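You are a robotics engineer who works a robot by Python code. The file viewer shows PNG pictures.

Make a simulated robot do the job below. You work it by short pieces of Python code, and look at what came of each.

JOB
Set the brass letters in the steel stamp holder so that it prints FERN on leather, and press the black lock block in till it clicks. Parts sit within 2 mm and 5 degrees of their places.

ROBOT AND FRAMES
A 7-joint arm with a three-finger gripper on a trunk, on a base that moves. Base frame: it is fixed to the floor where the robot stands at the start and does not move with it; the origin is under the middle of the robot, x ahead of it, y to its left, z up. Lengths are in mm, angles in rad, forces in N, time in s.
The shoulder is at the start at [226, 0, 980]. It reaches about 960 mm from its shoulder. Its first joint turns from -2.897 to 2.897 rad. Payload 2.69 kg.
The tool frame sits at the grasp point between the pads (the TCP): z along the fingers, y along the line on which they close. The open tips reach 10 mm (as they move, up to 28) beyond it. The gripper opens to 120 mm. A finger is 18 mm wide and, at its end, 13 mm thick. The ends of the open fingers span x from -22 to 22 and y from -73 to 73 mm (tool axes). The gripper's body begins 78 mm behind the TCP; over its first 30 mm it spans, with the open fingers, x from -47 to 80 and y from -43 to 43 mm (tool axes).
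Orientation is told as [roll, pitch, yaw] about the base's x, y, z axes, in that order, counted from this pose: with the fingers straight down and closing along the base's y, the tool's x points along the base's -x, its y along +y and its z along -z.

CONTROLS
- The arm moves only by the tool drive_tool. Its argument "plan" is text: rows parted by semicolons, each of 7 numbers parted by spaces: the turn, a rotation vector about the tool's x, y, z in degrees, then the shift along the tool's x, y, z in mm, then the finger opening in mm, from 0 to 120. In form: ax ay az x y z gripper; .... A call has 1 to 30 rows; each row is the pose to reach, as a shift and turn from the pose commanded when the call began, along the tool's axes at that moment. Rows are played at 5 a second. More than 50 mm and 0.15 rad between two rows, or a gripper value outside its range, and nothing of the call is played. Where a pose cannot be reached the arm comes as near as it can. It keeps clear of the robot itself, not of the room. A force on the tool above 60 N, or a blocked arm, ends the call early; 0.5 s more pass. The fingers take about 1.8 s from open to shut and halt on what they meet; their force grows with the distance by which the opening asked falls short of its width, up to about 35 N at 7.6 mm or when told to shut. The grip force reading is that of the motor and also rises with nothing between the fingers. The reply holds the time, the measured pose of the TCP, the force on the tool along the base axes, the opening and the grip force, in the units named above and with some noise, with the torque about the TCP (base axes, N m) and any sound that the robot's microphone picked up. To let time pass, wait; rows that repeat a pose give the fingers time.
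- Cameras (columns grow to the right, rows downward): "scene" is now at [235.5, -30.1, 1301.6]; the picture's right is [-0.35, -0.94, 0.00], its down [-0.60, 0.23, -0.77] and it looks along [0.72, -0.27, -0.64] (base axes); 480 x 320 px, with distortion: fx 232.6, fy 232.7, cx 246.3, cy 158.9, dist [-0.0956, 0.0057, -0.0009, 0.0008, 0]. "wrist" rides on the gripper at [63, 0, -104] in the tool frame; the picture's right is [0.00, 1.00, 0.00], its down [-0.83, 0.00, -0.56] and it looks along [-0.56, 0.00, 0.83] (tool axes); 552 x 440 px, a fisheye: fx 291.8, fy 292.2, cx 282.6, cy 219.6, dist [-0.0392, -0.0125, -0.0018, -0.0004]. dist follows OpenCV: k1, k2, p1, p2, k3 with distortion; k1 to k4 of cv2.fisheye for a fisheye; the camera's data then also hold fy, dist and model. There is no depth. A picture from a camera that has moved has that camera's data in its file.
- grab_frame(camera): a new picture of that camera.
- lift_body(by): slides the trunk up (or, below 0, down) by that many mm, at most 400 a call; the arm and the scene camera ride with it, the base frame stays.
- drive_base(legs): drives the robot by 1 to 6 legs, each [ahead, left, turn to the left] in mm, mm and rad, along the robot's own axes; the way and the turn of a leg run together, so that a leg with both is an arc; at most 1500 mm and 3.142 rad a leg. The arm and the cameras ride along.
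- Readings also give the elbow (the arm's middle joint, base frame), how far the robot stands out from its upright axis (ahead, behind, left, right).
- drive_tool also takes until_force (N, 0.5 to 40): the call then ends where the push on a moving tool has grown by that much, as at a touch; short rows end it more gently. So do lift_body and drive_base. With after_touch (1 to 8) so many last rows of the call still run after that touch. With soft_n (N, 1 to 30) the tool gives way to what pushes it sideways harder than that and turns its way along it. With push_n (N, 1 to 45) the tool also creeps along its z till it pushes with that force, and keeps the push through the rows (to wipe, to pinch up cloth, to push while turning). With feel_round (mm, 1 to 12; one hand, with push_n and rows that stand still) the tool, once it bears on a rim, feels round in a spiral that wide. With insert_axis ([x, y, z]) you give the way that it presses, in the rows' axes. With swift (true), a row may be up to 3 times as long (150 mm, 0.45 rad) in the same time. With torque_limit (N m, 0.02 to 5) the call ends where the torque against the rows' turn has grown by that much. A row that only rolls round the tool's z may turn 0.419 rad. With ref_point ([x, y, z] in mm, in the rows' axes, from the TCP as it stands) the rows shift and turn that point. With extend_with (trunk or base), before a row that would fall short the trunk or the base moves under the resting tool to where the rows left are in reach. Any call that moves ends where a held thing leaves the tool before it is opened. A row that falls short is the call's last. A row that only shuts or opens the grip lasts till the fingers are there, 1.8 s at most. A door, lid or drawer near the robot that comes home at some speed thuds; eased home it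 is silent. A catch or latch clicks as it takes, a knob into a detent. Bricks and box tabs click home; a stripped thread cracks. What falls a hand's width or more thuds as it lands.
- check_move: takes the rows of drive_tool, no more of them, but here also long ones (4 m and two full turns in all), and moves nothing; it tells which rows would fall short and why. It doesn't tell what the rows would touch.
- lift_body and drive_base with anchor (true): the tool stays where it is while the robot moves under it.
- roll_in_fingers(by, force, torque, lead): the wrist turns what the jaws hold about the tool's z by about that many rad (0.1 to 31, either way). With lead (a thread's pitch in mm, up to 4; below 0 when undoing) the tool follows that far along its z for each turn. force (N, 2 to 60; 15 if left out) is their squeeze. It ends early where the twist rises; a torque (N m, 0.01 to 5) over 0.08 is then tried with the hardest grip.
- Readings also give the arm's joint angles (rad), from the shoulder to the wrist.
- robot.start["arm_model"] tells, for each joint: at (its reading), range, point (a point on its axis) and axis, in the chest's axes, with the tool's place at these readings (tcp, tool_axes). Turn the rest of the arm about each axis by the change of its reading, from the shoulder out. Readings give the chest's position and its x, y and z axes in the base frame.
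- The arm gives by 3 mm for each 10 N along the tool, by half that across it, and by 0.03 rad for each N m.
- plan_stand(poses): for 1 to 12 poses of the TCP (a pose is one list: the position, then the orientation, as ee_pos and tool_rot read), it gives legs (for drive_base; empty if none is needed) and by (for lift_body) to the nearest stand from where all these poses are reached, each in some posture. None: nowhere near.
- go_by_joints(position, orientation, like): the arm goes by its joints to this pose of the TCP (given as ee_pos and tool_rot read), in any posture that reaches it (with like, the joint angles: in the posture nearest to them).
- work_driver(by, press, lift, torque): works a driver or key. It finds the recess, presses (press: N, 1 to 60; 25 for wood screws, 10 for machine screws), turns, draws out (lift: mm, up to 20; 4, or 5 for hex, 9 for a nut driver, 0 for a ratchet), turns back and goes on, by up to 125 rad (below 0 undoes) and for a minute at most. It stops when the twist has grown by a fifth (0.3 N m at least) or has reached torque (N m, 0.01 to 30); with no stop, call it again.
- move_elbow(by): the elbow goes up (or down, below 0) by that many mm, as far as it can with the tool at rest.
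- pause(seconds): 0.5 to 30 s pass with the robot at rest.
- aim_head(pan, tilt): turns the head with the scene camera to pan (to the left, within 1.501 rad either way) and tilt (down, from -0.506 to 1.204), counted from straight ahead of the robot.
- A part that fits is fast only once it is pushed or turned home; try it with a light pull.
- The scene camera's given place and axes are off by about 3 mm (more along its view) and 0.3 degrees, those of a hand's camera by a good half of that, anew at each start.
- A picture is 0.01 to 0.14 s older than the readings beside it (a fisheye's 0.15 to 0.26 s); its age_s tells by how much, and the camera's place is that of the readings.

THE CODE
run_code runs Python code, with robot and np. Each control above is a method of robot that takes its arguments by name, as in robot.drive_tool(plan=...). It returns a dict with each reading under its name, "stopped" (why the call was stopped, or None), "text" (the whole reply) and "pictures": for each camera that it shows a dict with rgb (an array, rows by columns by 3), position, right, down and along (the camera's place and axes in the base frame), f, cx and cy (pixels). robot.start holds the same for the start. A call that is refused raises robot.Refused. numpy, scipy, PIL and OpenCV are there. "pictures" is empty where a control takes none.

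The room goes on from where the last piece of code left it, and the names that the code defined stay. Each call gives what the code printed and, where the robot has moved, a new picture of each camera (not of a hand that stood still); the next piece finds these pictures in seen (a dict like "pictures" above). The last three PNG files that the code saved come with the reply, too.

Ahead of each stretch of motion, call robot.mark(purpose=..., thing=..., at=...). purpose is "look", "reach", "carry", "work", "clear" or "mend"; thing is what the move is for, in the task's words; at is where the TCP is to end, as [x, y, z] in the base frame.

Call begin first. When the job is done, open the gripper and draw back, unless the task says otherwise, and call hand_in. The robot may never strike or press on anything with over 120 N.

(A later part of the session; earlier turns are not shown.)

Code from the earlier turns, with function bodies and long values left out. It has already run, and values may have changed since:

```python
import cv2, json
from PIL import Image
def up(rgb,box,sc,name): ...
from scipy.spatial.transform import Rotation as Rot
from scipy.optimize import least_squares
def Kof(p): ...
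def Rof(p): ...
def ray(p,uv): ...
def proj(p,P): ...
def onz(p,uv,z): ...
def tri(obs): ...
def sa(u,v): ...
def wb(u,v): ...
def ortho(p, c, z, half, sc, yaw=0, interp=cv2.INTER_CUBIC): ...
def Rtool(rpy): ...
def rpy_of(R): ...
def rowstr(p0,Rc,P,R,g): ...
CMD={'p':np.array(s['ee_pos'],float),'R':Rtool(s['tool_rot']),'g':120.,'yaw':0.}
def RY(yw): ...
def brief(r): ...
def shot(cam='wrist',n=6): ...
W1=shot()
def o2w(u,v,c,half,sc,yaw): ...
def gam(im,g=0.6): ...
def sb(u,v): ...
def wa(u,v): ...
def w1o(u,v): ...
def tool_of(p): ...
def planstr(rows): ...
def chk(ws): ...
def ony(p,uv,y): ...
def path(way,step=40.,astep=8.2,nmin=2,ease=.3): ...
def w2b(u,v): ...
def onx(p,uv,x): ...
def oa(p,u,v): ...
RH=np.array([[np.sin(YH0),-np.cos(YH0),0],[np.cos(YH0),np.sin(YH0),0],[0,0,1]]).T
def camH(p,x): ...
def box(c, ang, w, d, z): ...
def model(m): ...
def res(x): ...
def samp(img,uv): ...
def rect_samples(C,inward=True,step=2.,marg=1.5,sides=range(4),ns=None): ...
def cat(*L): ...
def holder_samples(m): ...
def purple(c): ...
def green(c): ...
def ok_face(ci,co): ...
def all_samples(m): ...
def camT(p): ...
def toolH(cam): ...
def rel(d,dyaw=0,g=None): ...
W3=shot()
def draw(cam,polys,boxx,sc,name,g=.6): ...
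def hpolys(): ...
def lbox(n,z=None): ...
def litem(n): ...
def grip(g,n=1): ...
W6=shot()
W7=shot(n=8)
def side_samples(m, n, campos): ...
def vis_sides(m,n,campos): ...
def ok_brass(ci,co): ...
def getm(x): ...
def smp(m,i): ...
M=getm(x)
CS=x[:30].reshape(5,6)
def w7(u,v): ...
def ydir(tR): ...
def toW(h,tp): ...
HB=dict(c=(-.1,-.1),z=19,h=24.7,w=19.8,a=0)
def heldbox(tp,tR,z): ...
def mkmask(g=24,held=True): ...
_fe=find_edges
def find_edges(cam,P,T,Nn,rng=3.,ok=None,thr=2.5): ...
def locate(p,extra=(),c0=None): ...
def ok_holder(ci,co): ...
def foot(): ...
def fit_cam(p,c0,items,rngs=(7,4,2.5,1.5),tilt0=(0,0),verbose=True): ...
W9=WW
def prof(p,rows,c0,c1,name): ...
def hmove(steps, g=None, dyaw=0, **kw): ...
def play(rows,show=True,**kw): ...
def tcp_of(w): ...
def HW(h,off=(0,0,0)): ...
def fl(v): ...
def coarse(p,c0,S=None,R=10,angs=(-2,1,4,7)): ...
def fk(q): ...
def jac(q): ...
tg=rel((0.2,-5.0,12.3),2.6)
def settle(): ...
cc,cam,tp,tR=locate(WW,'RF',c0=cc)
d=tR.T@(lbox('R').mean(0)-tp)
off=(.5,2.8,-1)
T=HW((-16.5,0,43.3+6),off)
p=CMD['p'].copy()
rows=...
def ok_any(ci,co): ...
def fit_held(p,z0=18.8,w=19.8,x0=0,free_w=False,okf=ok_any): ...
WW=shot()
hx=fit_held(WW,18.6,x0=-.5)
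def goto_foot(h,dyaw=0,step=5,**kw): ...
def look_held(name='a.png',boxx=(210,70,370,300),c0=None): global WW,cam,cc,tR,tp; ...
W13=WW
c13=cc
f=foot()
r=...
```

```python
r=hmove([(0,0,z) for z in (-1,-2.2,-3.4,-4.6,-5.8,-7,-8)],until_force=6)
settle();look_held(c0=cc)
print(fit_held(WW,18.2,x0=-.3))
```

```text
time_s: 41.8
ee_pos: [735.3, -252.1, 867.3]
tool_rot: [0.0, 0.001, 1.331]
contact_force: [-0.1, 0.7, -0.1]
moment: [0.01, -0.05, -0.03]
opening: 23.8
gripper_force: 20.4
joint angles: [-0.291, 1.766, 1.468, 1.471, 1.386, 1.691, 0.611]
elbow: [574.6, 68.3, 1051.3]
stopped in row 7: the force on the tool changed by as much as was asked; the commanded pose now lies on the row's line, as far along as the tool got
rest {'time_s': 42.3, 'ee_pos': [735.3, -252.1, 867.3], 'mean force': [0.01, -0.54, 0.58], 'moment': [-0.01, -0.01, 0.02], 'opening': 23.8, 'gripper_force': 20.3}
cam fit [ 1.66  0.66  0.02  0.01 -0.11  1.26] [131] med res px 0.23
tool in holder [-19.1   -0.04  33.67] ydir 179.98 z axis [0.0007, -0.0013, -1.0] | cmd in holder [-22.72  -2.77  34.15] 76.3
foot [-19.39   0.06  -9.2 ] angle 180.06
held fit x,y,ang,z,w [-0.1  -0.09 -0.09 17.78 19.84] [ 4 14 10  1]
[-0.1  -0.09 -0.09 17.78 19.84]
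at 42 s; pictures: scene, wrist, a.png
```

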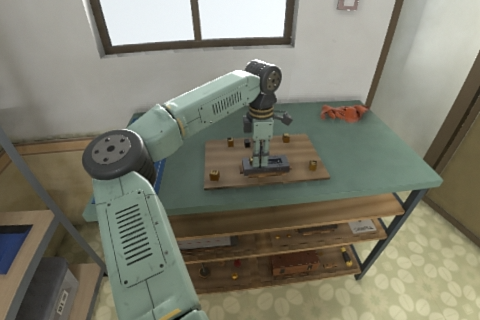

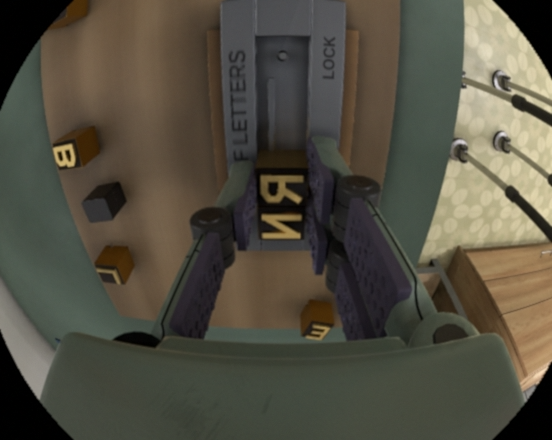

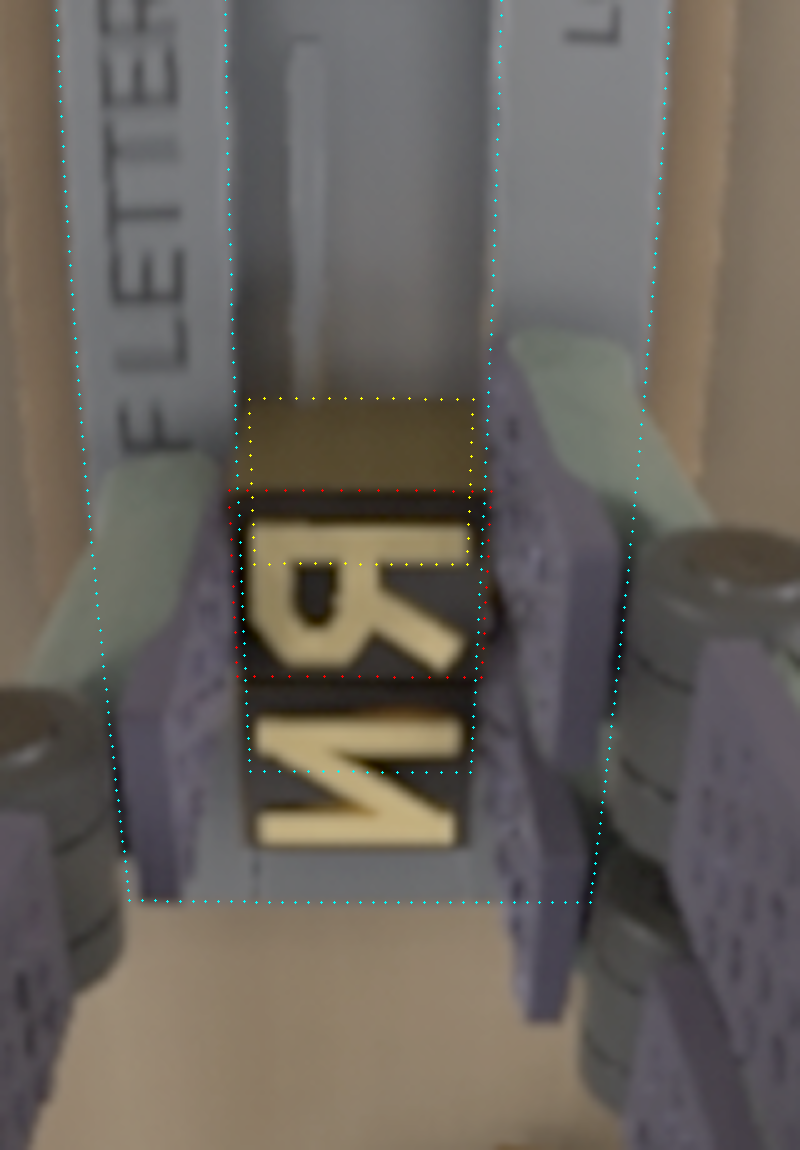

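```python
def glyph_box(cam,c,z,half=(13,14),sc=10,yaw=0):
    # extents of the bright glyph on plane z of cam's frame: (min0,max0,min1,max1)
    A,B=np.meshgrid(c[0]+np.arange(-half[0],half[0],1/sc),c[1]+np.arange(-half[1],half[1],1/sc),indexing='ij')
    uv=proj(cam,np.c_[A.ravel(),B.ravel(),np.full(A.size,z)]).reshape(A.shape+(2,)).astype(np.float32)
    im=cv2.remap(cam['rgb'].astype(np.float32),uv[...,0],uv[...,1],cv2.INTER_CUBIC)
    y=im[...,1];hi=np.percentile(y[im[...,0]>1.3*im[...,2]],80);lo=np.percentile(y,10)
    m=((y>(hi+lo)/2)&(im[...,0]>1.25*im[...,2])).astype(np.uint8)
    n,lab,st,ce=cv2.connectedComponentsWithStats(m);k=1+st[1:,4].argmax();m=lab==k
    a,b=A[m],B[m];e=np.array([np.percentile(a,.7),np.percentile(a,99.3),np.percentile(b,.7),np.percentile(b,99.3)])
    return dict(mid=np.array([e[:2].mean(),e[2:].mean()]),size=np.array([e[1]-e[0],e[3]-e[2]]),sd=np.array([a.std(),b.std()])*10)
print('N held',fit_held(W7),fit_held(W9))
print('N held',glyph_box(camT(W9),(0,0),17))
print('N now',glyph_box(camT(WW),(-22,0),17,(11,14)))
print('R now',glyph_box(camT(WW),(0,0),17,(11,14)))
cam2=camH(W3,CS[2])
for n in 'NR':
    q=dict(cam2);Rz=Rot.from_euler('z',-M[n+'a'],degrees=True).as_matrix();q['position']=Rz@(cam2['position']-[M[n+'u'],M[n+'v'],0]);q['right'],q['down'],q['along']=(Rz@Rof(cam2)).T
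    print(n,'on board',glyph_box(q,(0,0),0,(10,11.5)))
up(gam(WW['rgb'],.5),(240,130,325,255),8,'a.png')
```

```text
held fit x,y,ang,z,w [ 0.52 -0.07 -0.02 17.74 19.87] [ 9 14 10  2]
held fit x,y,ang,z,w [ 0.42 -0.07  0.16 18.09 19.89] [ 8 14 10  2]
N held [ 0.52 -0.07 -0.02 17.74 19.87] [ 0.42 -0.07  0.16 18.09 19.89]
N held {'mid': array([-0.45, -0.15]), 'size': array([15.1, 19.5]), 'sd': array([51.25, 52.99])}
N now {'mid': array([-22.35,  -0.4 ]), 'size': array([14.9, 19.4]), 'sd': array([50.88, 52.16])}
R now {'mid': array([-0.8, -0.3]), 'size': array([14.4, 19.2]), 'sd': array([45.13, 55.07])}
N on board {'mid': array([ 0.55, -0.15]), 'size': array([15.1, 19.5]), 'sd': array([51.5 , 52.54])}
R on board {'mid': array([0.4 , 0.05]), 'size': array([14.2, 19.5]), 'sd': array([44.99, 55.3 ])}
at 42 s; pictures: a.png
```

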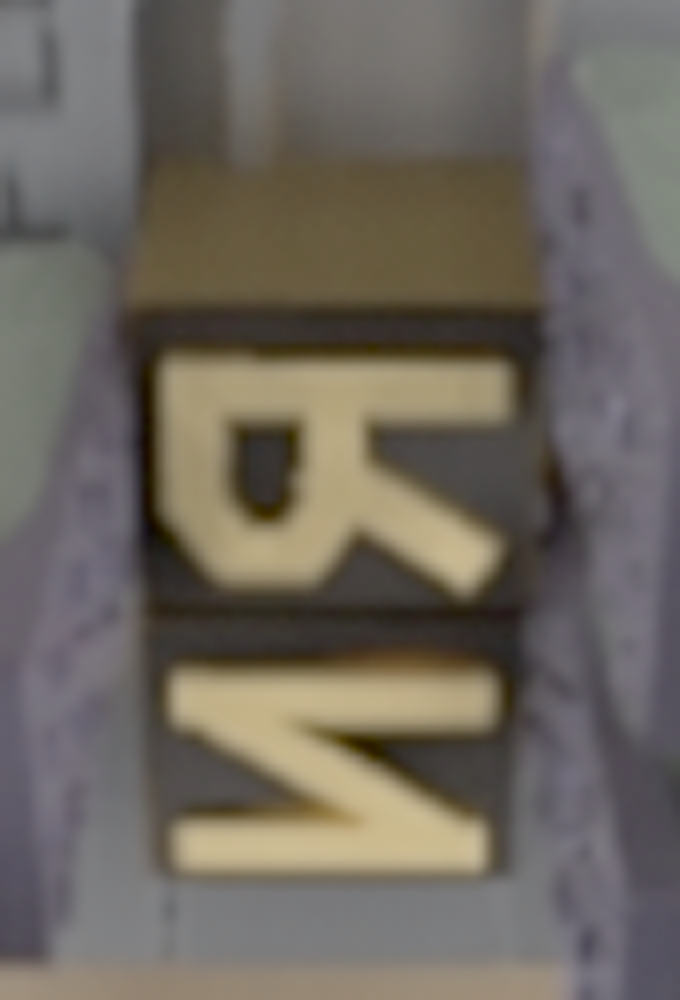

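```python
W14=WW;c14=cc;cam14=cam
def orthoH(cam,c,z,half,sc,grid=5,g=.55):
    im=gam(ortho(cam,c,z,half,sc,np.pi/2),g).copy();hx,hy=(half,half) if np.isscalar(half) else half
    for u in np.arange(np.ceil((c[0]-hx)/grid)*grid,c[0]+hx,grid):
        for v in np.arange(np.ceil((c[1]-hy)/grid)*grid,c[1]+hy,grid):
            cv2.circle(im,(int((u-c[0]+hx)*sc),int((c[1]+hy-v)*sc)),1,(255,0,0),-1)
        if u%(2*grid)==0: cv2.putText(im,'%d'%u,(int((u-c[0]+hx)*sc)-8,12),0,.4,(0,255,255))
    for v in np.arange(np.ceil((c[1]-hy)/grid/2)*grid*2,c[1]+hy,2*grid): cv2.putText(im,'%d'%v,(2,int((c[1]+hy-v)*sc)+4),0,.4,(0,255,255))
    return im
cam1=camH(W1,CS[0]);c9,cam9,_,_=locate(W9)
Image.fromarray(np.hstack([orthoH(q,(35,0),0,(25,20),13) for q in (cam14,camH(W6,CS[4]))])).save('a.png')
Image.fromarray(np.vstack([np.hstack([orthoH(q,(-42,122),-1.5,27,8) for q in (cam1,cam9,cam14)]),np.hstack([orthoH(q,(-160,-30),-1.5,27,8) for q in (cam1,camH(W13,c13),cam14)])])).save('b.png')
```

```text
cam fit [-1.03  0.73  0.64 -0.01  0.04  0.93] [141] med res px 0.45
tool in holder [-40.6    0.78  46.77] ydir -0.02 z axis [-0.0027, 0.0003, -1.0] | cmd in holder [-22.72  -2.77  34.15] 76.3
at 42 s; pictures: a.png, b.png
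```

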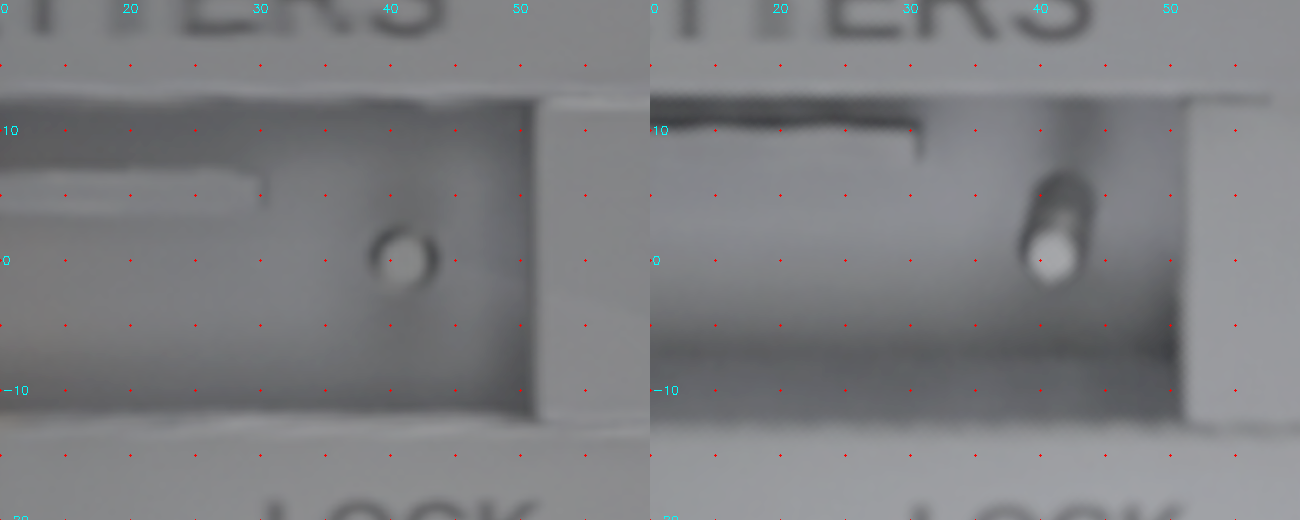

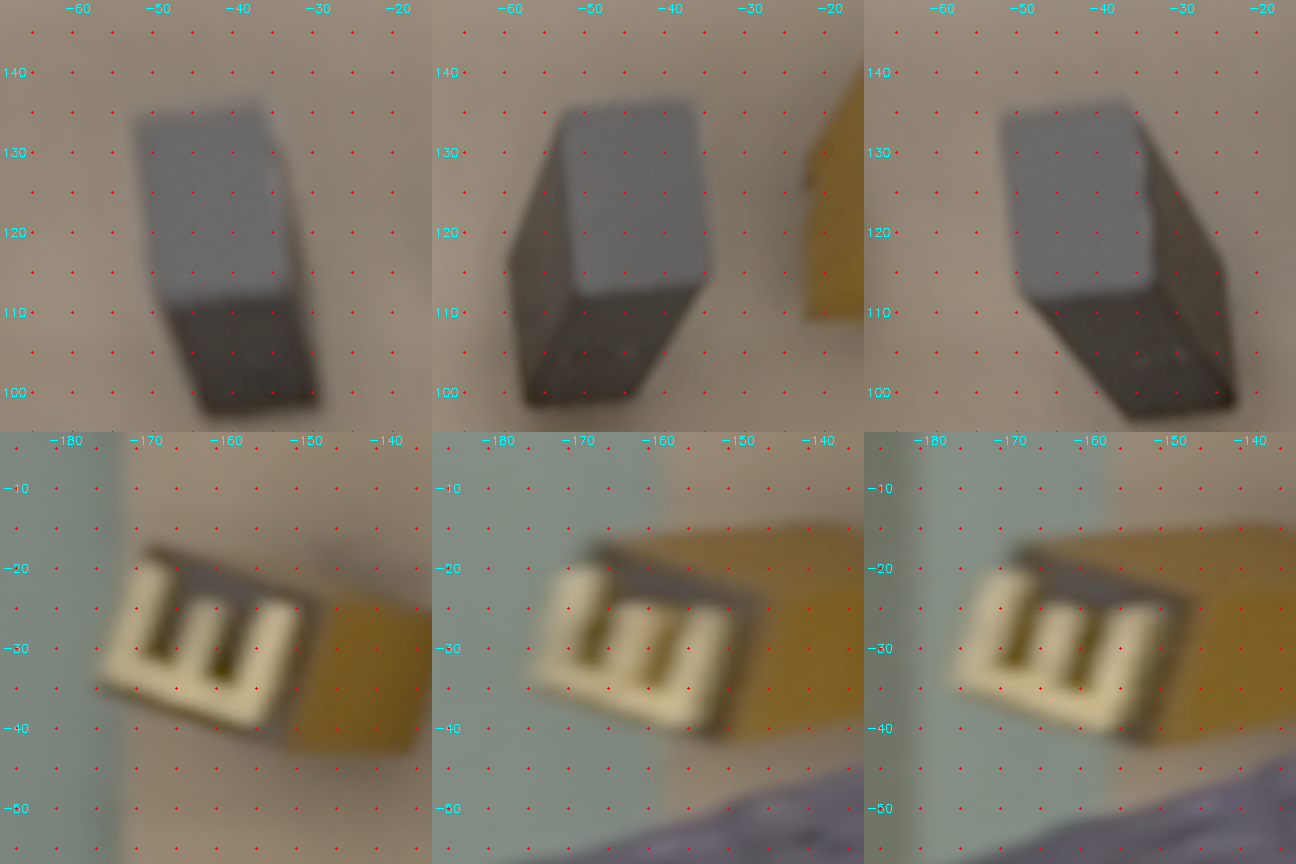

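```python
r=hmove([(-.5,0,.2),(-1.0,0,.2)],until_force=4,show=False);brief(r)
p=CMD['p'].copy()
robot.mark(purpose='clear',thing='brass letter R',at=fl(p+[0,0,22]))
r=hmove([(0,0,0),(0,0,0),(0,0,4),(0,0,12),(0,0,22)],g=34,show=False)
M.update(Eu=-161.5,Ev=-29.7,Ea=-106.5)
T=HW((M['Eu'],M['Ev'],38),(1.5,-.5,-1))
robot.mark(purpose='reach',thing='brass letter E',at=fl(T-[0,0,21]))
p=CMD['p'].copy()
r=play(path([(*(p[:2]*.5+T[:2]*.5),p[2]+3,113,34),(*T,149.7,34)],step=25));settle()
MASK=mkmask(34,False)
WW=W15=shot()
def free_letter(p,c,cxy,ang,w=19.85,zt=None,ok=ok_face,R=7):
    # letter on the board, camera height taken from the readings
    zt=M['zt'] if zt is None else zt
    cam=camH(p,c)
    def S(x): return rect_samples(box(x[:2],x[2],w*x[3],M['ld']*x[3],zt),True,ns=(12,14))
    best=(-1e9,None);y=cv2.GaussianBlur(p['rgb'][...,0].astype(np.float32),(0,0),.7)
    for du in np.arange(-R,R+.1,.5):
        for dv in np.arange(-R,R+.1,.5):
            x=np.array([cxy[0]+du,cxy[1]+dv,ang,1]);P,T,Nn,I=S(x)
            a=np.round(proj(cam,P+Nn*.8)).astype(int);b=np.round(proj(cam,P-Nn*.8)).astype(int)
            sc=np.clip(y[b[:,1],b[:,0]]-y[a[:,1],a[:,0]],-15,25).mean()
            if sc>best[0]: best=(sc,x)
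    x=best[1]
    for rg in (2,1.2):
        e,n,g,_,_=find_edges(cam,*S(x)[:3],rng=rg,ok=ok)
        x=least_squares(lambda x:((proj(cam,S(x)[0])-e)*n).sum(1)[g]/.3,x,loss='cauchy',x_scale=[1,1,1,.05]).x
    tp,tR=toolH(cam);d=tR.T@(np.array([x[0],x[1],zt])-tp)
    print('letter',x,np.bincount(S(x)[3][g],minlength=4),'in tool',d,'ydir',round(ydir(tR),2))
    draw(cam,[(box(x[:2],x[2],w*x[3],M['ld']*x[3],zt),(255,0,0))]+hpolys(),(150,60,552,300),3,'a.png')
    return x,d,ydir(tR)
xE,d,yd=free_letter(WW,np.array([1,-1,-.5,0,0,1.2]),(M['Eu'],M['Ev']),M['Ea'])
```

```text
{'time_s': 42.8, 'ee_pos': [735.3, -252.1, 867.3], 'tool_rot': [0.0, 0.001, 1.33], 'contact_force': [-0.8, -0.3, 0.6], 'moment': [0.02, -0.01, -0.02], 'opening': 23.8, 'gripper_force': 21.0, 'stopped': None}
time_s: 47.0
ee_pos: [740.7, -109.7, 870.9]
tool_rot: [0.002, 0.003, 2.609]
contact_force: [0.2, -0.4, -0.4]
moment: [-0.01, 0.01, -0.04]
opening: 33.1
gripper_force: 0.1
joint angles: [-0.642, 1.84, 1.496, 1.646, 1.297, 1.62, -0.489]
elbow: [523.3, 180.2, 1078.7]
rest {'time_s': 47.5, 'ee_pos': [740.7, -110.1, 871.0], 'mean force': [-0.18, -0.12, -0.03], 'moment': [0.02, -0.01, -0.02], 'opening': 33.1, 'gripper_force': 0.0}
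letter [-157.05  -32.15 -106.68    0.98] [ 0  1 12 12] in tool [-2.8   2.82 38.02] ydir -106.9
at 48 s; pictures: scene, wrist, a.png
```

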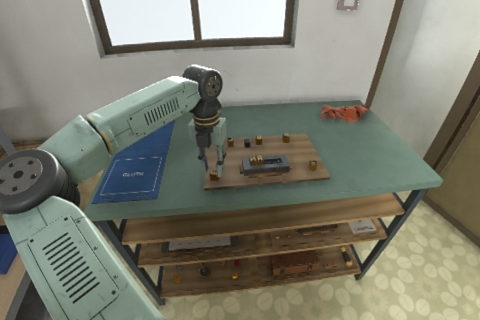

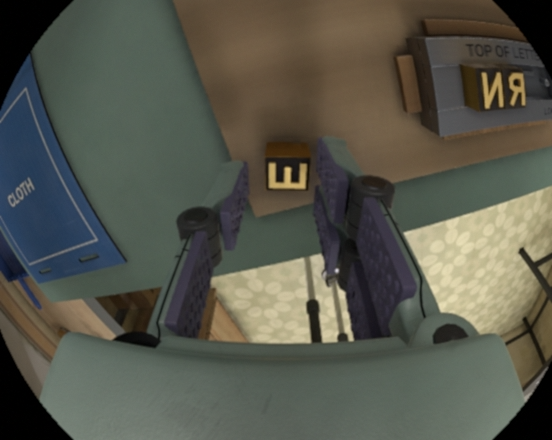

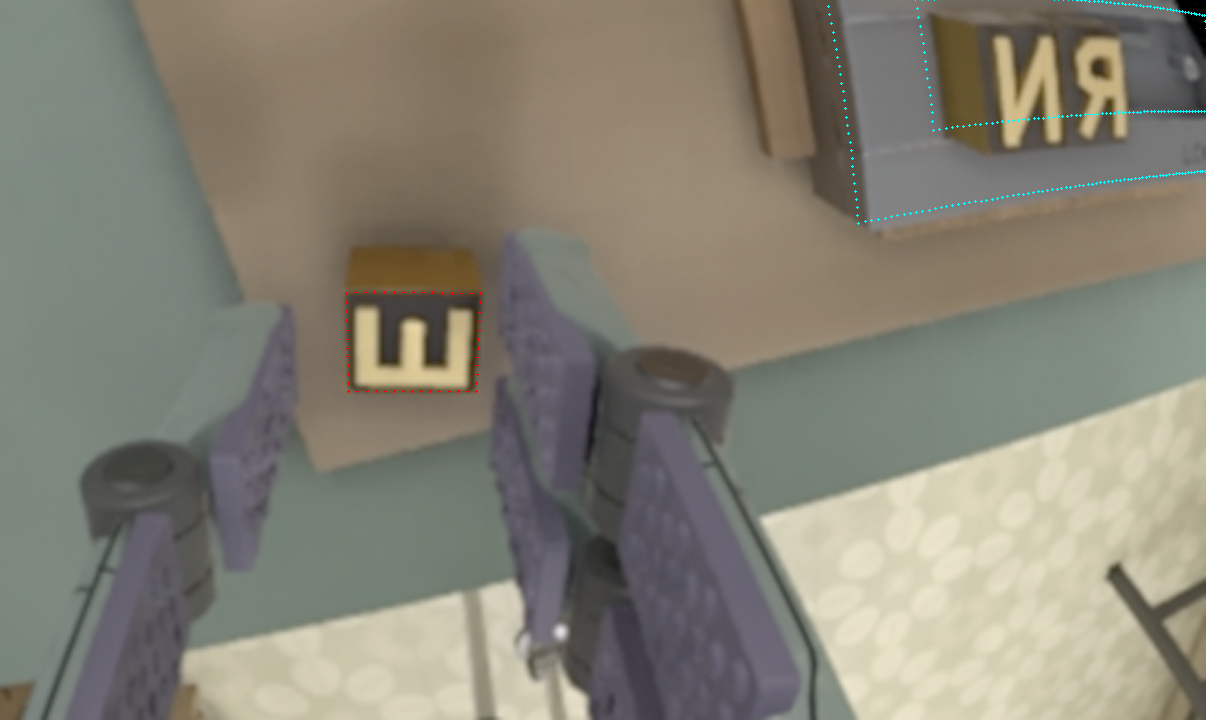

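```python
def mkmask(g=24,held=True):
    m=np.zeros((440,552),np.uint8);e=(g-24)*1.0
    Lp=[(257,159),(238,158),(227,164),(226,175),(211,205),(192,210),(186,222),(189,243),(150,335),(208,340),(229,268),(239,255),(251,252),(258,205)]
    Rp=[(304,136),(318,133),(334,136),(340,142),(342,153),(355,173),(378,179),(384,190),(384,212),(422,280),(432,340),(340,340),(324,280),(310,277),(304,205)]
    cv2.fillPoly(m,[np.array([(u-e*(1.3 if u<215 else .85),v) for u,v in Lp]).round().astype(np.int32)],1)
    cv2.fillPoly(m,[np.array([(u+e*(1.3 if u>350 else .95),v) for u,v in Rp]).round().astype(np.int32)],1)
    if held: m[145:208,250:312]=1
    m[330:]=1
    return m>0
MASK=mkmask(34,False)
cc,cam,tp,tR=locate(WW)
xE,d,yd=free_letter(WW,cc,(M['Eu'],M['Ev']),M['Ea'])
if abs(xE[3]-1)<.015 and np.hypot(d[0]+3.3,d[1]-2.85)<1.5:
    r=play(path([rel((d[0],d[1],7),xE[2]-yd),rel((d[0],d[1],d[2]-18.5),xE[2]-yd)],step=5),until_force=5);settle()
    WW=W16=shot();cc,cam,tp,tR=locate(WW,c0=cc);xE,d,yd=free_letter(WW,cc,xE[:2],xE[2],R=3)
```

```text
cam fit [-1.9   1.89  0.58 -0.02 -0.03  0.98] [113] med res px 0.22
tool in holder [-162.03  -25.84   37.61] ydir -107.02 z axis [0.0028, 0.0019, -1.0] | cmd in holder [-163.   -29.2   39. ] 149.7
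letter [-160.21  -29.74 -106.96    0.98] [ 8  2 12 14] in tool [-3.3   2.8  39.11] ydir -107.02
at 48 s; pictures: a.png
```

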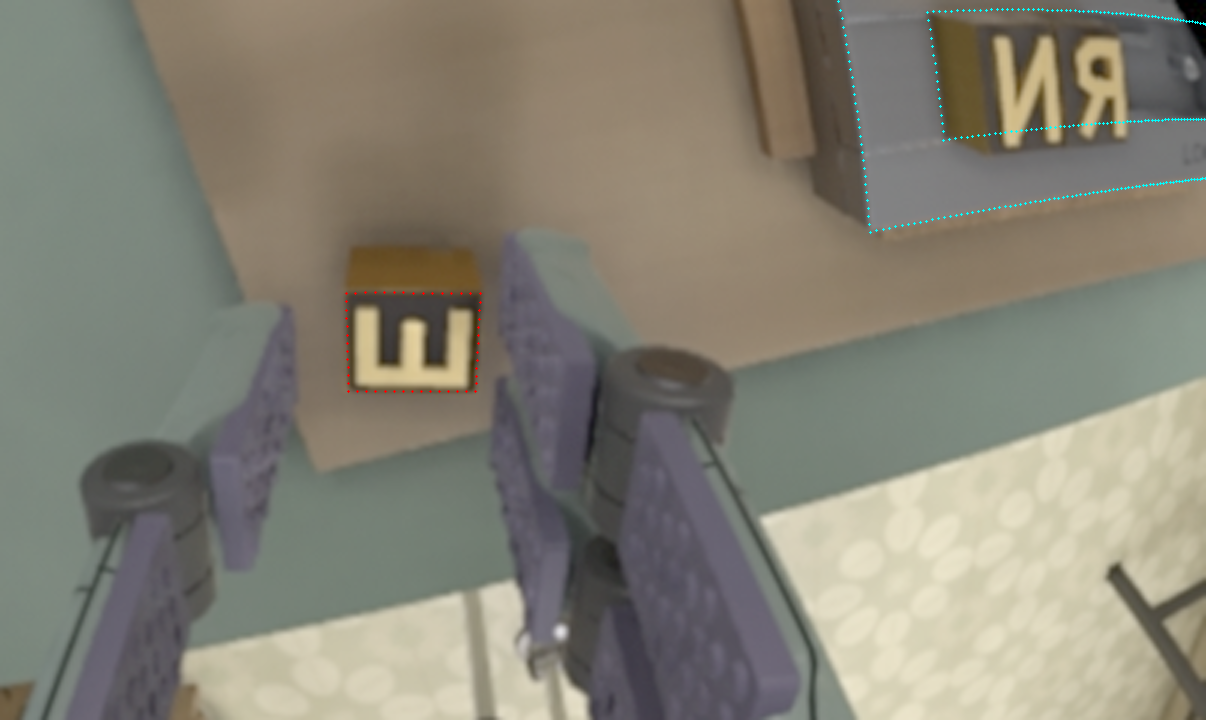

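```python
r=play(path([rel((d[0],d[1],7),0),rel((d[0],d[1],d[2]-18.3),0)],step=5),until_force=5);settle()
WW=W16=shot();cc,cam,tp,tR=locate(WW,c0=cc);xE,d,yd=free_letter(WW,cc,xE[:2],xE[2],R=3)
```

```text
time_s: 49.0
ee_pos: [734.5, -110.4, 850.5]
tool_rot: [0.002, 0.003, 2.607]
contact_force: [0.1, 0.2, -0.4]
moment: [0.0, 0.04, 0.03]
opening: 33.1
gripper_force: 0.0
joint angles: [-0.651, 1.817, 1.518, 1.686, 1.319, 1.59, -0.51]
elbow: [525.5, 183.8, 1068.1]
rest {'time_s': 49.5, 'ee_pos': [734.6, -110.3, 850.7], 'mean force': [-0.32, -0.14, 0.57], 'moment': [-0.04, 0.05, -0.02], 'opening': 33.1, 'gripper_force': 0.1}
cam fit [-1.61  1.38 -0.66 -0.02 -0.01  1.05] [80] med res px 0.20
tool in holder [-159.89  -31.6    17.28] ydir -107.01 z axis [0.0049, 0.0011, -1.0] | cmd in holder [-161.31  -33.18   18.19] 149.7
letter [-160.25  -29.72 -107.41    0.97] [ 6  0 12 14] in tool [ 1.65 -0.98 18.78] ydir -107.01
at 50 s; pictures: scene, wrist, a.png
```

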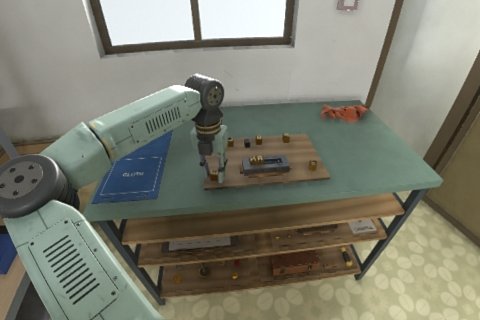

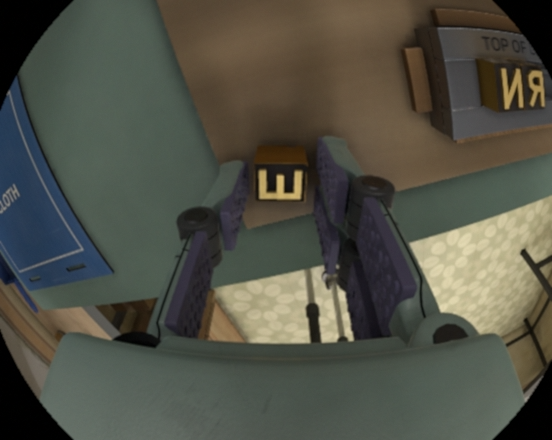

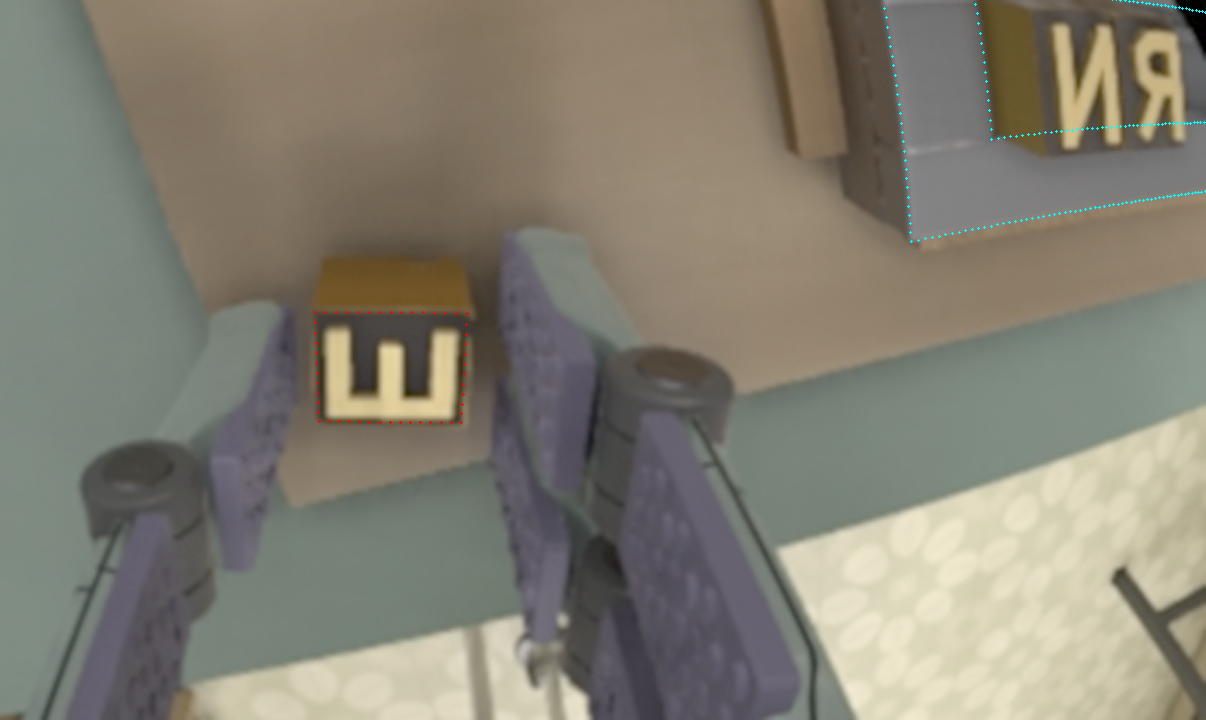

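```python
r=grip(18.,2)
assert 22.5<r['opening']<25
off=(.3,2.8,-1)
T=HW((6,0,43.3+5),off);p=CMD['p'].copy()
robot.mark(purpose='carry',thing='brass letter E',at=fl(HW((1.5,0,33.5),off)))
rows=path([(p[0],p[1],p[2]+22,153,18),(*(p[:2]*.6+T[:2]*.4),T[2]+22,195,18),(*(p[:2]*.02+T[:2]*.98),T[2]+19,253,18),(*T,256.3,18)],step=22)
r=play(rows);settle()
MASK=mkmask()
WW=shot();hx=fit_held(WW,18.6,x0=1.6)
HB.update(c=tuple(hx[:2]),a=hx[2],z=hx[3],w=19.8)
look_held();W17=WW;c17=cc
```

```text
time_s: 50.7
ee_pos: [734.6, -110.3, 850.8]
tool_rot: [0.003, 0.005, 2.618]
contact_force: [0.3, -0.6, 1.7]
mean force: [0.21, 0.07, 0.87]
moment: [-0.03, 0.05, 0.02]
opening: 24.0
gripper_force: 20.7
joint angles: [-0.653, 1.817, 1.518, 1.686, 1.319, 1.59, -0.517]
elbow: [523.0, 184.0, 1067.7]
time_s: 54.5
ee_pos: [727.6, -279.7, 882.1]
tool_rot: [-0.004, -0.004, -1.808]
contact_force: [0.3, -0.6, -1.1]
moment: [-0.04, -0.03, -0.03]
opening: 24.0
gripper_force: 21.1
joint angles: [-0.23, 1.911, 1.606, 1.422, 1.223, 1.587, -2.522]
elbow: [562.7, 42.7, 1098.5]
rest {'time_s': 55.0, 'ee_pos': [727.6, -279.6, 881.8], 'mean force': [-0.32, -0.26, -1.01], 'moment': [0.0, 0.03, 0.01], 'opening': 24.0, 'gripper_force': 20.6}
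held fit x,y,ang,z,w [ 2.3  -0.05  0.22 18.11 19.93] [ 9 14 11  2]
cam fit [ 0.09  0.86  0.15 -0.    0.07  1.48] [124] med res px 0.25
tool in holder [ 6.18  0.37 47.78] ydir -0.03 z axis [0.0052, -0.0007, -1.0] | cmd in holder [ 5.7 -2.8 49.3] 256.3
foot [4.11 0.29 4.95] angle -0.25
at 55 s; pictures: scene, wrist, a.png
```

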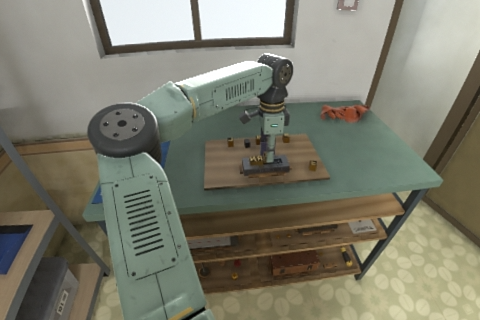

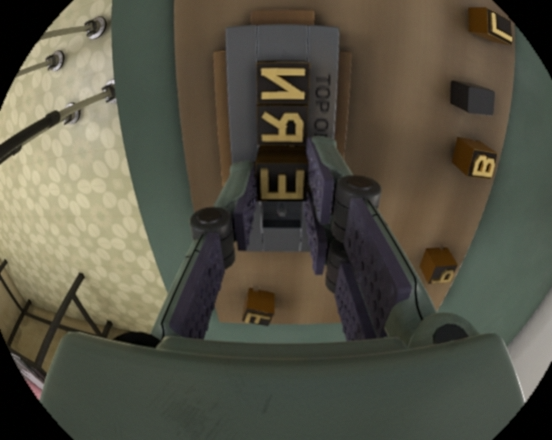

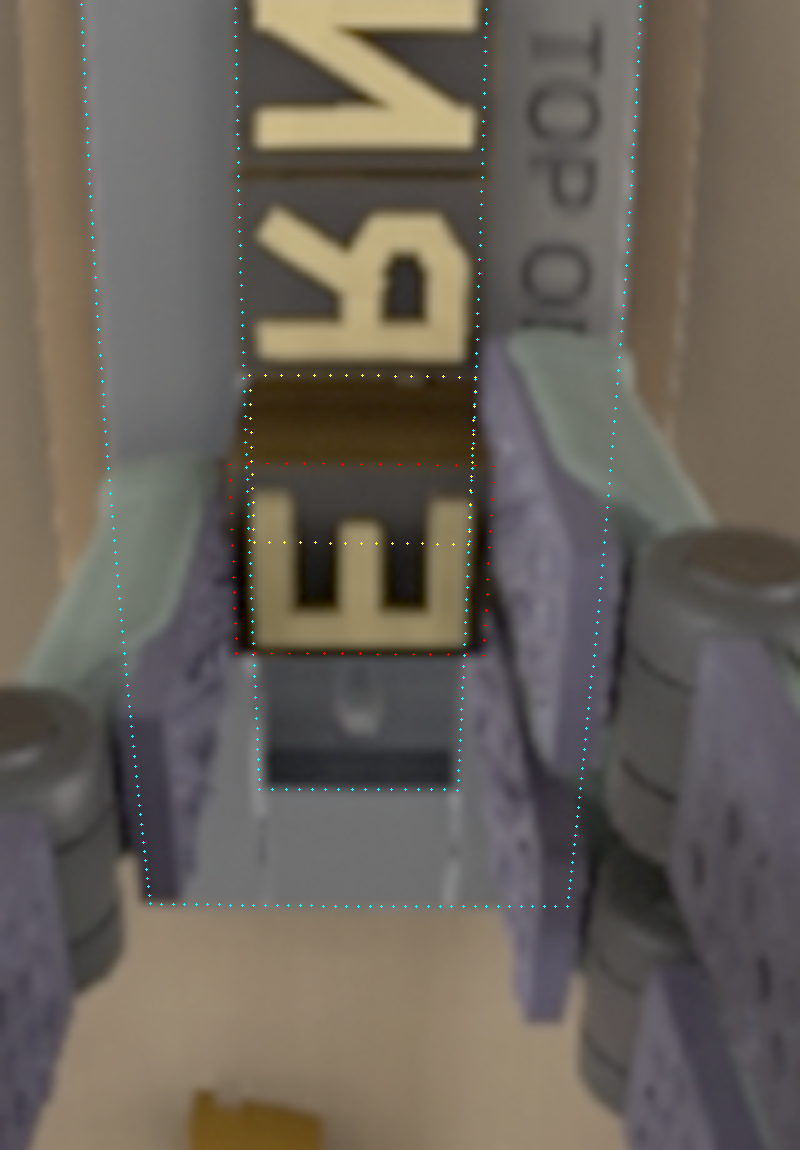

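```python
for n,u in (('N',-41),('R',-20.3)): print(n,glyph_box(cam,(u,0),17,(10,13)))
r=goto_foot((2,.3,1.8),until_force=4,show=False);print(r['stopped']);settle()
look_held(c0=cc,boxx=(210,20,370,260))
f=foot()
if r['stopped'] is None and abs(f[1]-.3)<1 and .8<f[0]<3.5:
    dv=(.3-f[1])*.7
    r=hmove([(0,dv,z) for z in (-.6,-2,-3.5,-5.5,-7.5,-9,-10.5,-12,-13.2,-14.4)],until_force=5)
    settle();look_held(c0=cc,boxx=(210,20,370,260))
    for n,u in (('N',-41),('R',-20.3),('E',1)): print(n,glyph_box(cam,(u,0),17,(10,13)))
```

```text
N {'mid': array([-40.5,   0.5]), 'size': array([14.8, 19.2]), 'sd': array([51.19, 52.23])}
R {'mid': array([-19.1 ,   0.35]), 'size': array([14.2, 19.1]), 'sd': array([44.86, 54.88])}
None
rest {'time_s': 56.2, 'ee_pos': [727.9, -277.6, 878.3], 'mean force': [-0.34, -0.29, -0.85], 'moment': [0.03, 0.01, 0.01], 'opening': 24.0, 'gripper_force': 20.8}
cam fit [-0.91  1.19 -0.11 -0.    0.03  1.64] [123] med res px 0.29
tool in holder [ 4.53  0.68 45.8 ] ydir -0.01 z axis [0.005, -0.0017, -1.0] | cmd in holder [ 3.59 -2.79 46.15] 256.3
foot [2.44 0.56 2.98] angle -0.23
time_s: 58.9
ee_pos: [729.5, -278.4, 867.1]
tool_rot: [-0.001, -0.004, -1.811]
contact_force: [0.5, 0.2, 0.5]
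moment: [0.03, 0.02, -0.01]
opening: 24.0
gripper_force: 20.7
joint angles: [-0.236, 1.895, 1.62, 1.438, 1.239, 1.564, -2.524]
elbow: [565.0, 47.6, 1091.3]
stopped in row 10: the force on the tool changed by as much as was asked; the commanded pose now lies on the row's line, as far along as the tool got
rest {'time_s': 59.4, 'ee_pos': [729.5, -278.4, 867.1], 'mean force': [0.07, 0.06, 0.63], 'moment': [0.01, 0.02, 0.02], 'opening': 24.0, 'gripper_force': 20.7}
cam fit [ 0.34  1.26 -0.35 -0.01 -0.    1.16] [128] med res px 0.22
tool in holder [ 4.35  0.61 33.88] ydir -0.11 z axis [0.0037, -0.0001, -1.0] | cmd in holder [ 3.59 -2.97 34.66] 256.3
foot [ 2.21  0.57 -8.94] angle -0.33
N {'mid': array([-40.6,   0.4]), 'size': array([14.8, 19.4]), 'sd': array([51.31, 52.75])}
R {'mid': array([-19.1,   0.3]), 'size': array([14.2, 19.2]), 'sd': array([44.96, 54.95])}
E {'mid': array([2.7 , 0.55]), 'size': array([15.4, 19.7]), 'sd': array([44.66, 64.6 ])}
at 59 s; pictures: scene, wrist, a.png
```

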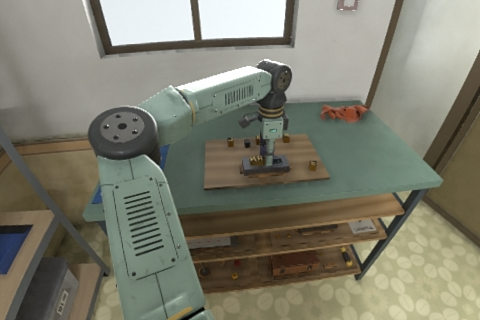

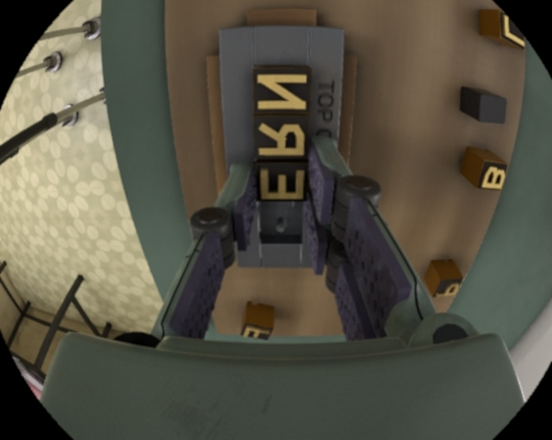

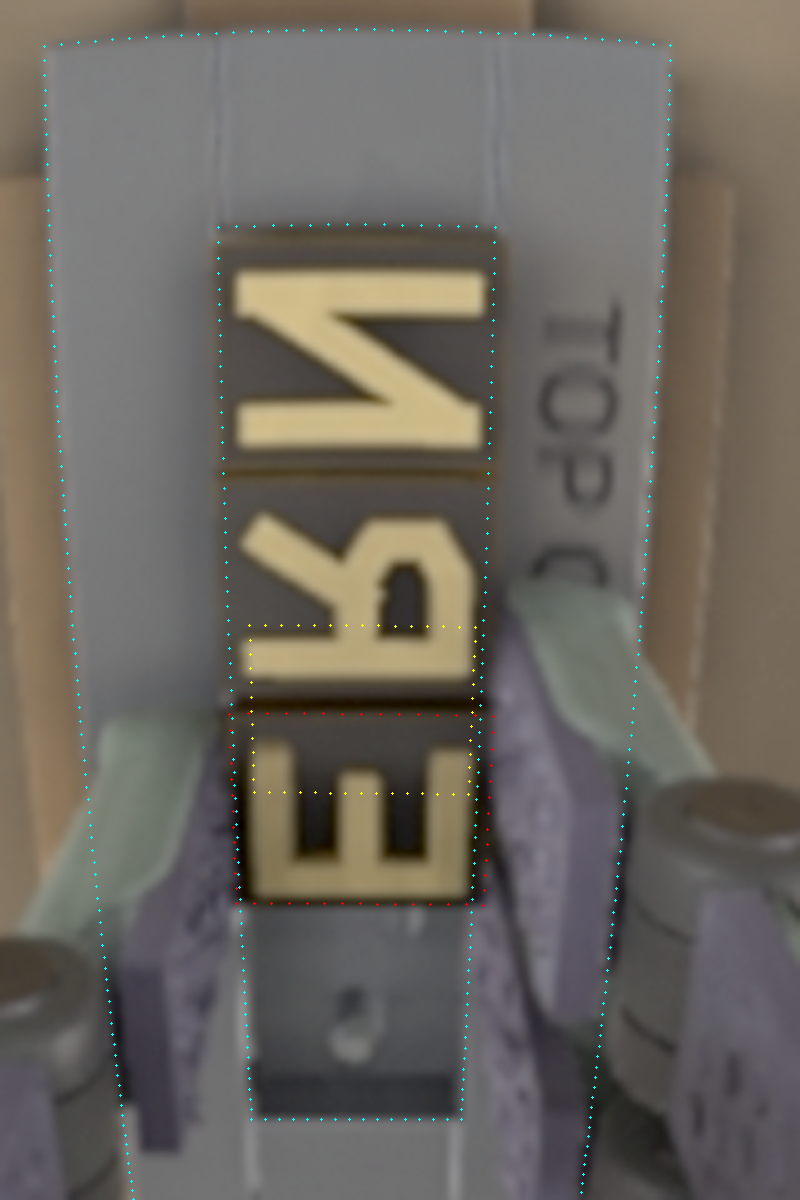

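```python
r=hmove([(-.8,-.05,.15),(-1.7,-.1,.15),(-2.5,-.1,.15)],until_force=4,show=False);brief(r)
settle();look_held(c0=cc,boxx=(210,20,370,260))
for n,u in (('N',-41),('R',-20.3),('E',1)): print(n,glyph_box(cam,(u,0),17,(10,13)))
Image.fromarray(orthoH(cam,(0,0),15.5,(60,20),11)).save('b.png')
```

```text
{'time_s': 60.4, 'ee_pos': [730.1, -275.1, 866.6], 'tool_rot': [-0.004, -0.006, -1.813], 'contact_force': [-1.5, -0.9, -1.0], 'moment': [0.03, 0.01, 0.01], 'opening': 24.0, 'gripper_force': 20.6, 'stopped': None}
rest {'time_s': 60.9, 'ee_pos': [730.1, -275.0, 866.6], 'mean force': [-0.43, -0.52, 0.29], 'moment': [-0.03, 0.05, -0.01], 'opening': 24.0, 'gripper_force': 21.3}
cam fit [-0.22  2.73 -0.68  0.    0.05  1.18] [131] med res px 0.28
tool in holder [ 2.29  0.7  33.78] ydir -0.18 z axis [0.0057, -0.0029, -1.0] | cmd in holder [ 1.09 -3.07 34.81] 256.3
foot [ 0.23  0.54 -9.05] angle -0.40
N {'mid': array([-40.5,   0.5]), 'size': array([14.8, 19.4]), 'sd': array([51.15, 52.99])}
R {'mid': array([-19.4,   0.3]), 'size': array([14.2, 19.2]), 'sd': array([45.04, 54.71])}
E {'mid': array([0.7, 0.6]), 'size': array([15.2, 19.6]), 'sd': array([44.44, 64.4 ])}
at 61 s; pictures: scene, wrist, a.png, b.png
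```

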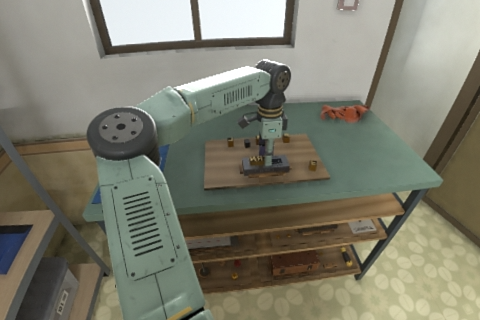

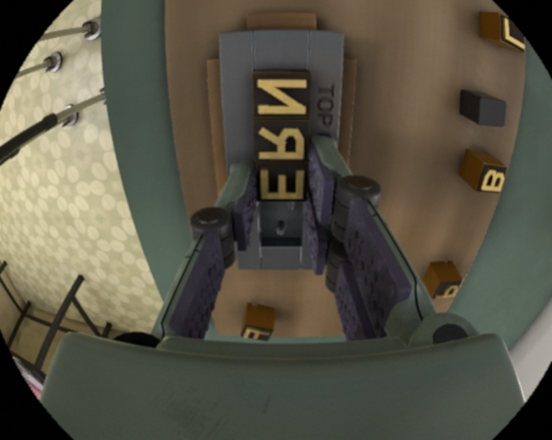

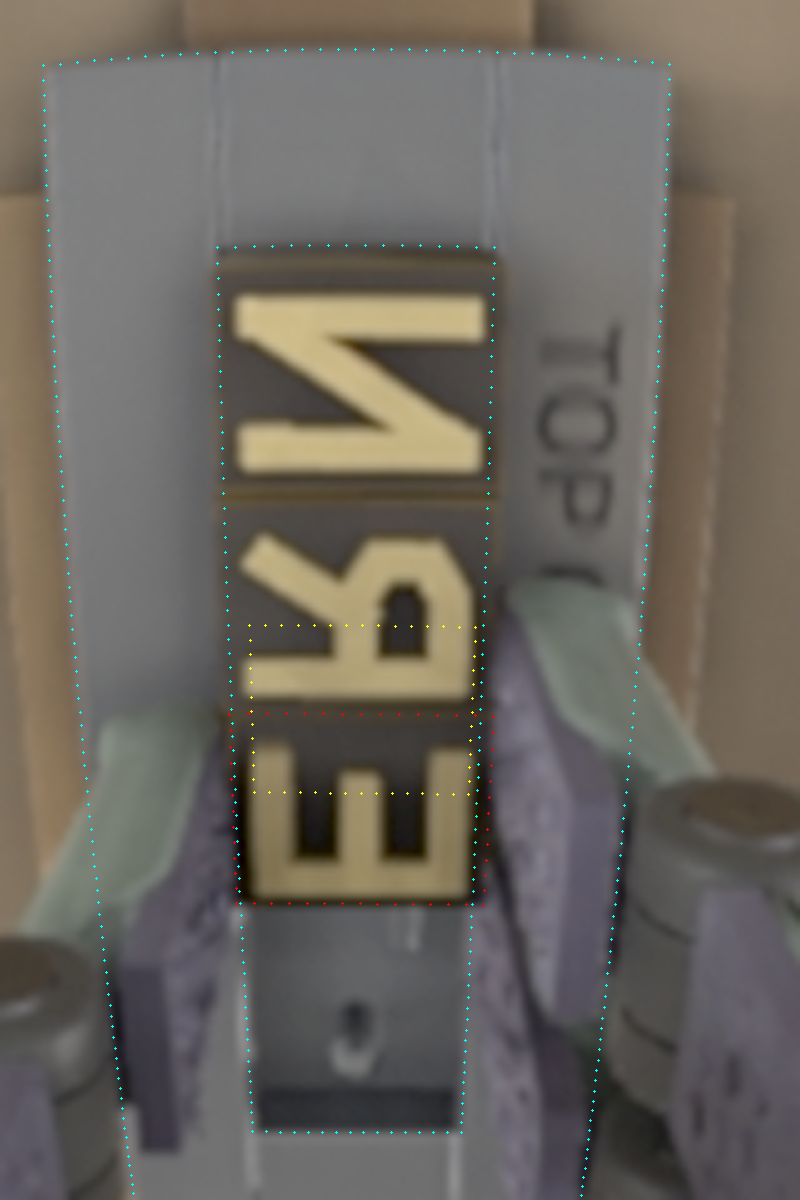

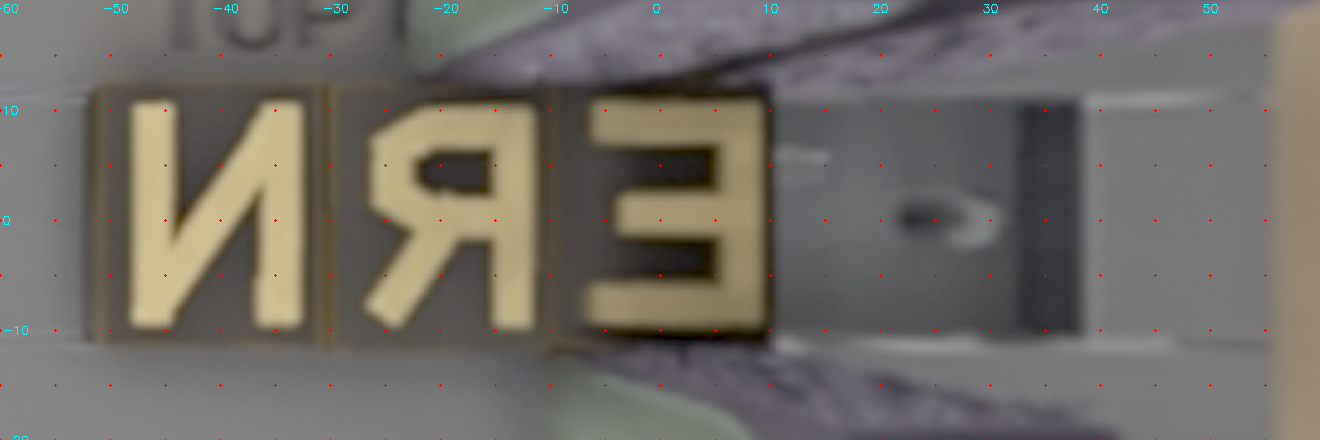

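```python
p=CMD['p'].copy()
robot.mark(purpose='clear',thing='brass letter E',at=fl(p+[0,0,20]))
r=hmove([(0,0,0),(0,0,0),(0,0,4),(0,0,12),(0,0,20)],g=34,show=False)
T=HW((M['Fu'],M['Fv'],38),(2,6.3,-1))
robot.mark(purpose='reach',thing='brass letter F',at=fl(T-[0,0,21]))
p=CMD['p'].copy()
r=play(path([(*(p[:2]*.5+T[:2]*.5),p[2],248,34),(*T,239.4,34)],step=25));settle()
MASK=mkmask(34,False)
WW=W18=shot();cc,cam,tp,tR=locate(WW)
xF,d,yd=free_letter(WW,cc,(M['Fu'],M['Fv']),M['Fa'],R=4)
draw(cam,hpolys()+[(lbox('F'),(255,0,0))],(100,0,450,300),3,'a.png')
```

```text
time_s: 64.5
ee_pos: [672.9, -412.1, 871.4]
tool_rot: [-0.004, 0.003, -2.108]
contact_force: [-0.2, 0.2, -0.2]
moment: [0.02, 0.03, -0.01]
opening: 33.6
gripper_force: 0.0
joint angles: [0.096, 1.881, 1.646, 1.271, 1.251, 1.599, -2.393]
elbow: [563.4, -68.5, 1087.2]
rest {'time_s': 65.0, 'ee_pos': [672.7, -412.6, 871.1], 'mean force': [0.02, 0.05, 0.11], 'moment': [-0.04, 0.03, -0.02], 'opening': 33.6, 'gripper_force': 0.0}
cam fit [ 2.18  4.49  0.38 -0.    0.    1.77] [21] med res px 0.12
tool in holder [150.62 -22.82  37.25] ydir -16.78 z axis [-0.0037, 0.0007, -1.0] | cmd in holder [146.58 -27.26  39.  ] 239.4
letter [148.6  -20.59 163.1    1.01] [12 14 12 14] in tool [ 2.43  1.57 38.75] ydir -16.78
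at 65 s; pictures: scene, wrist, a.png
```

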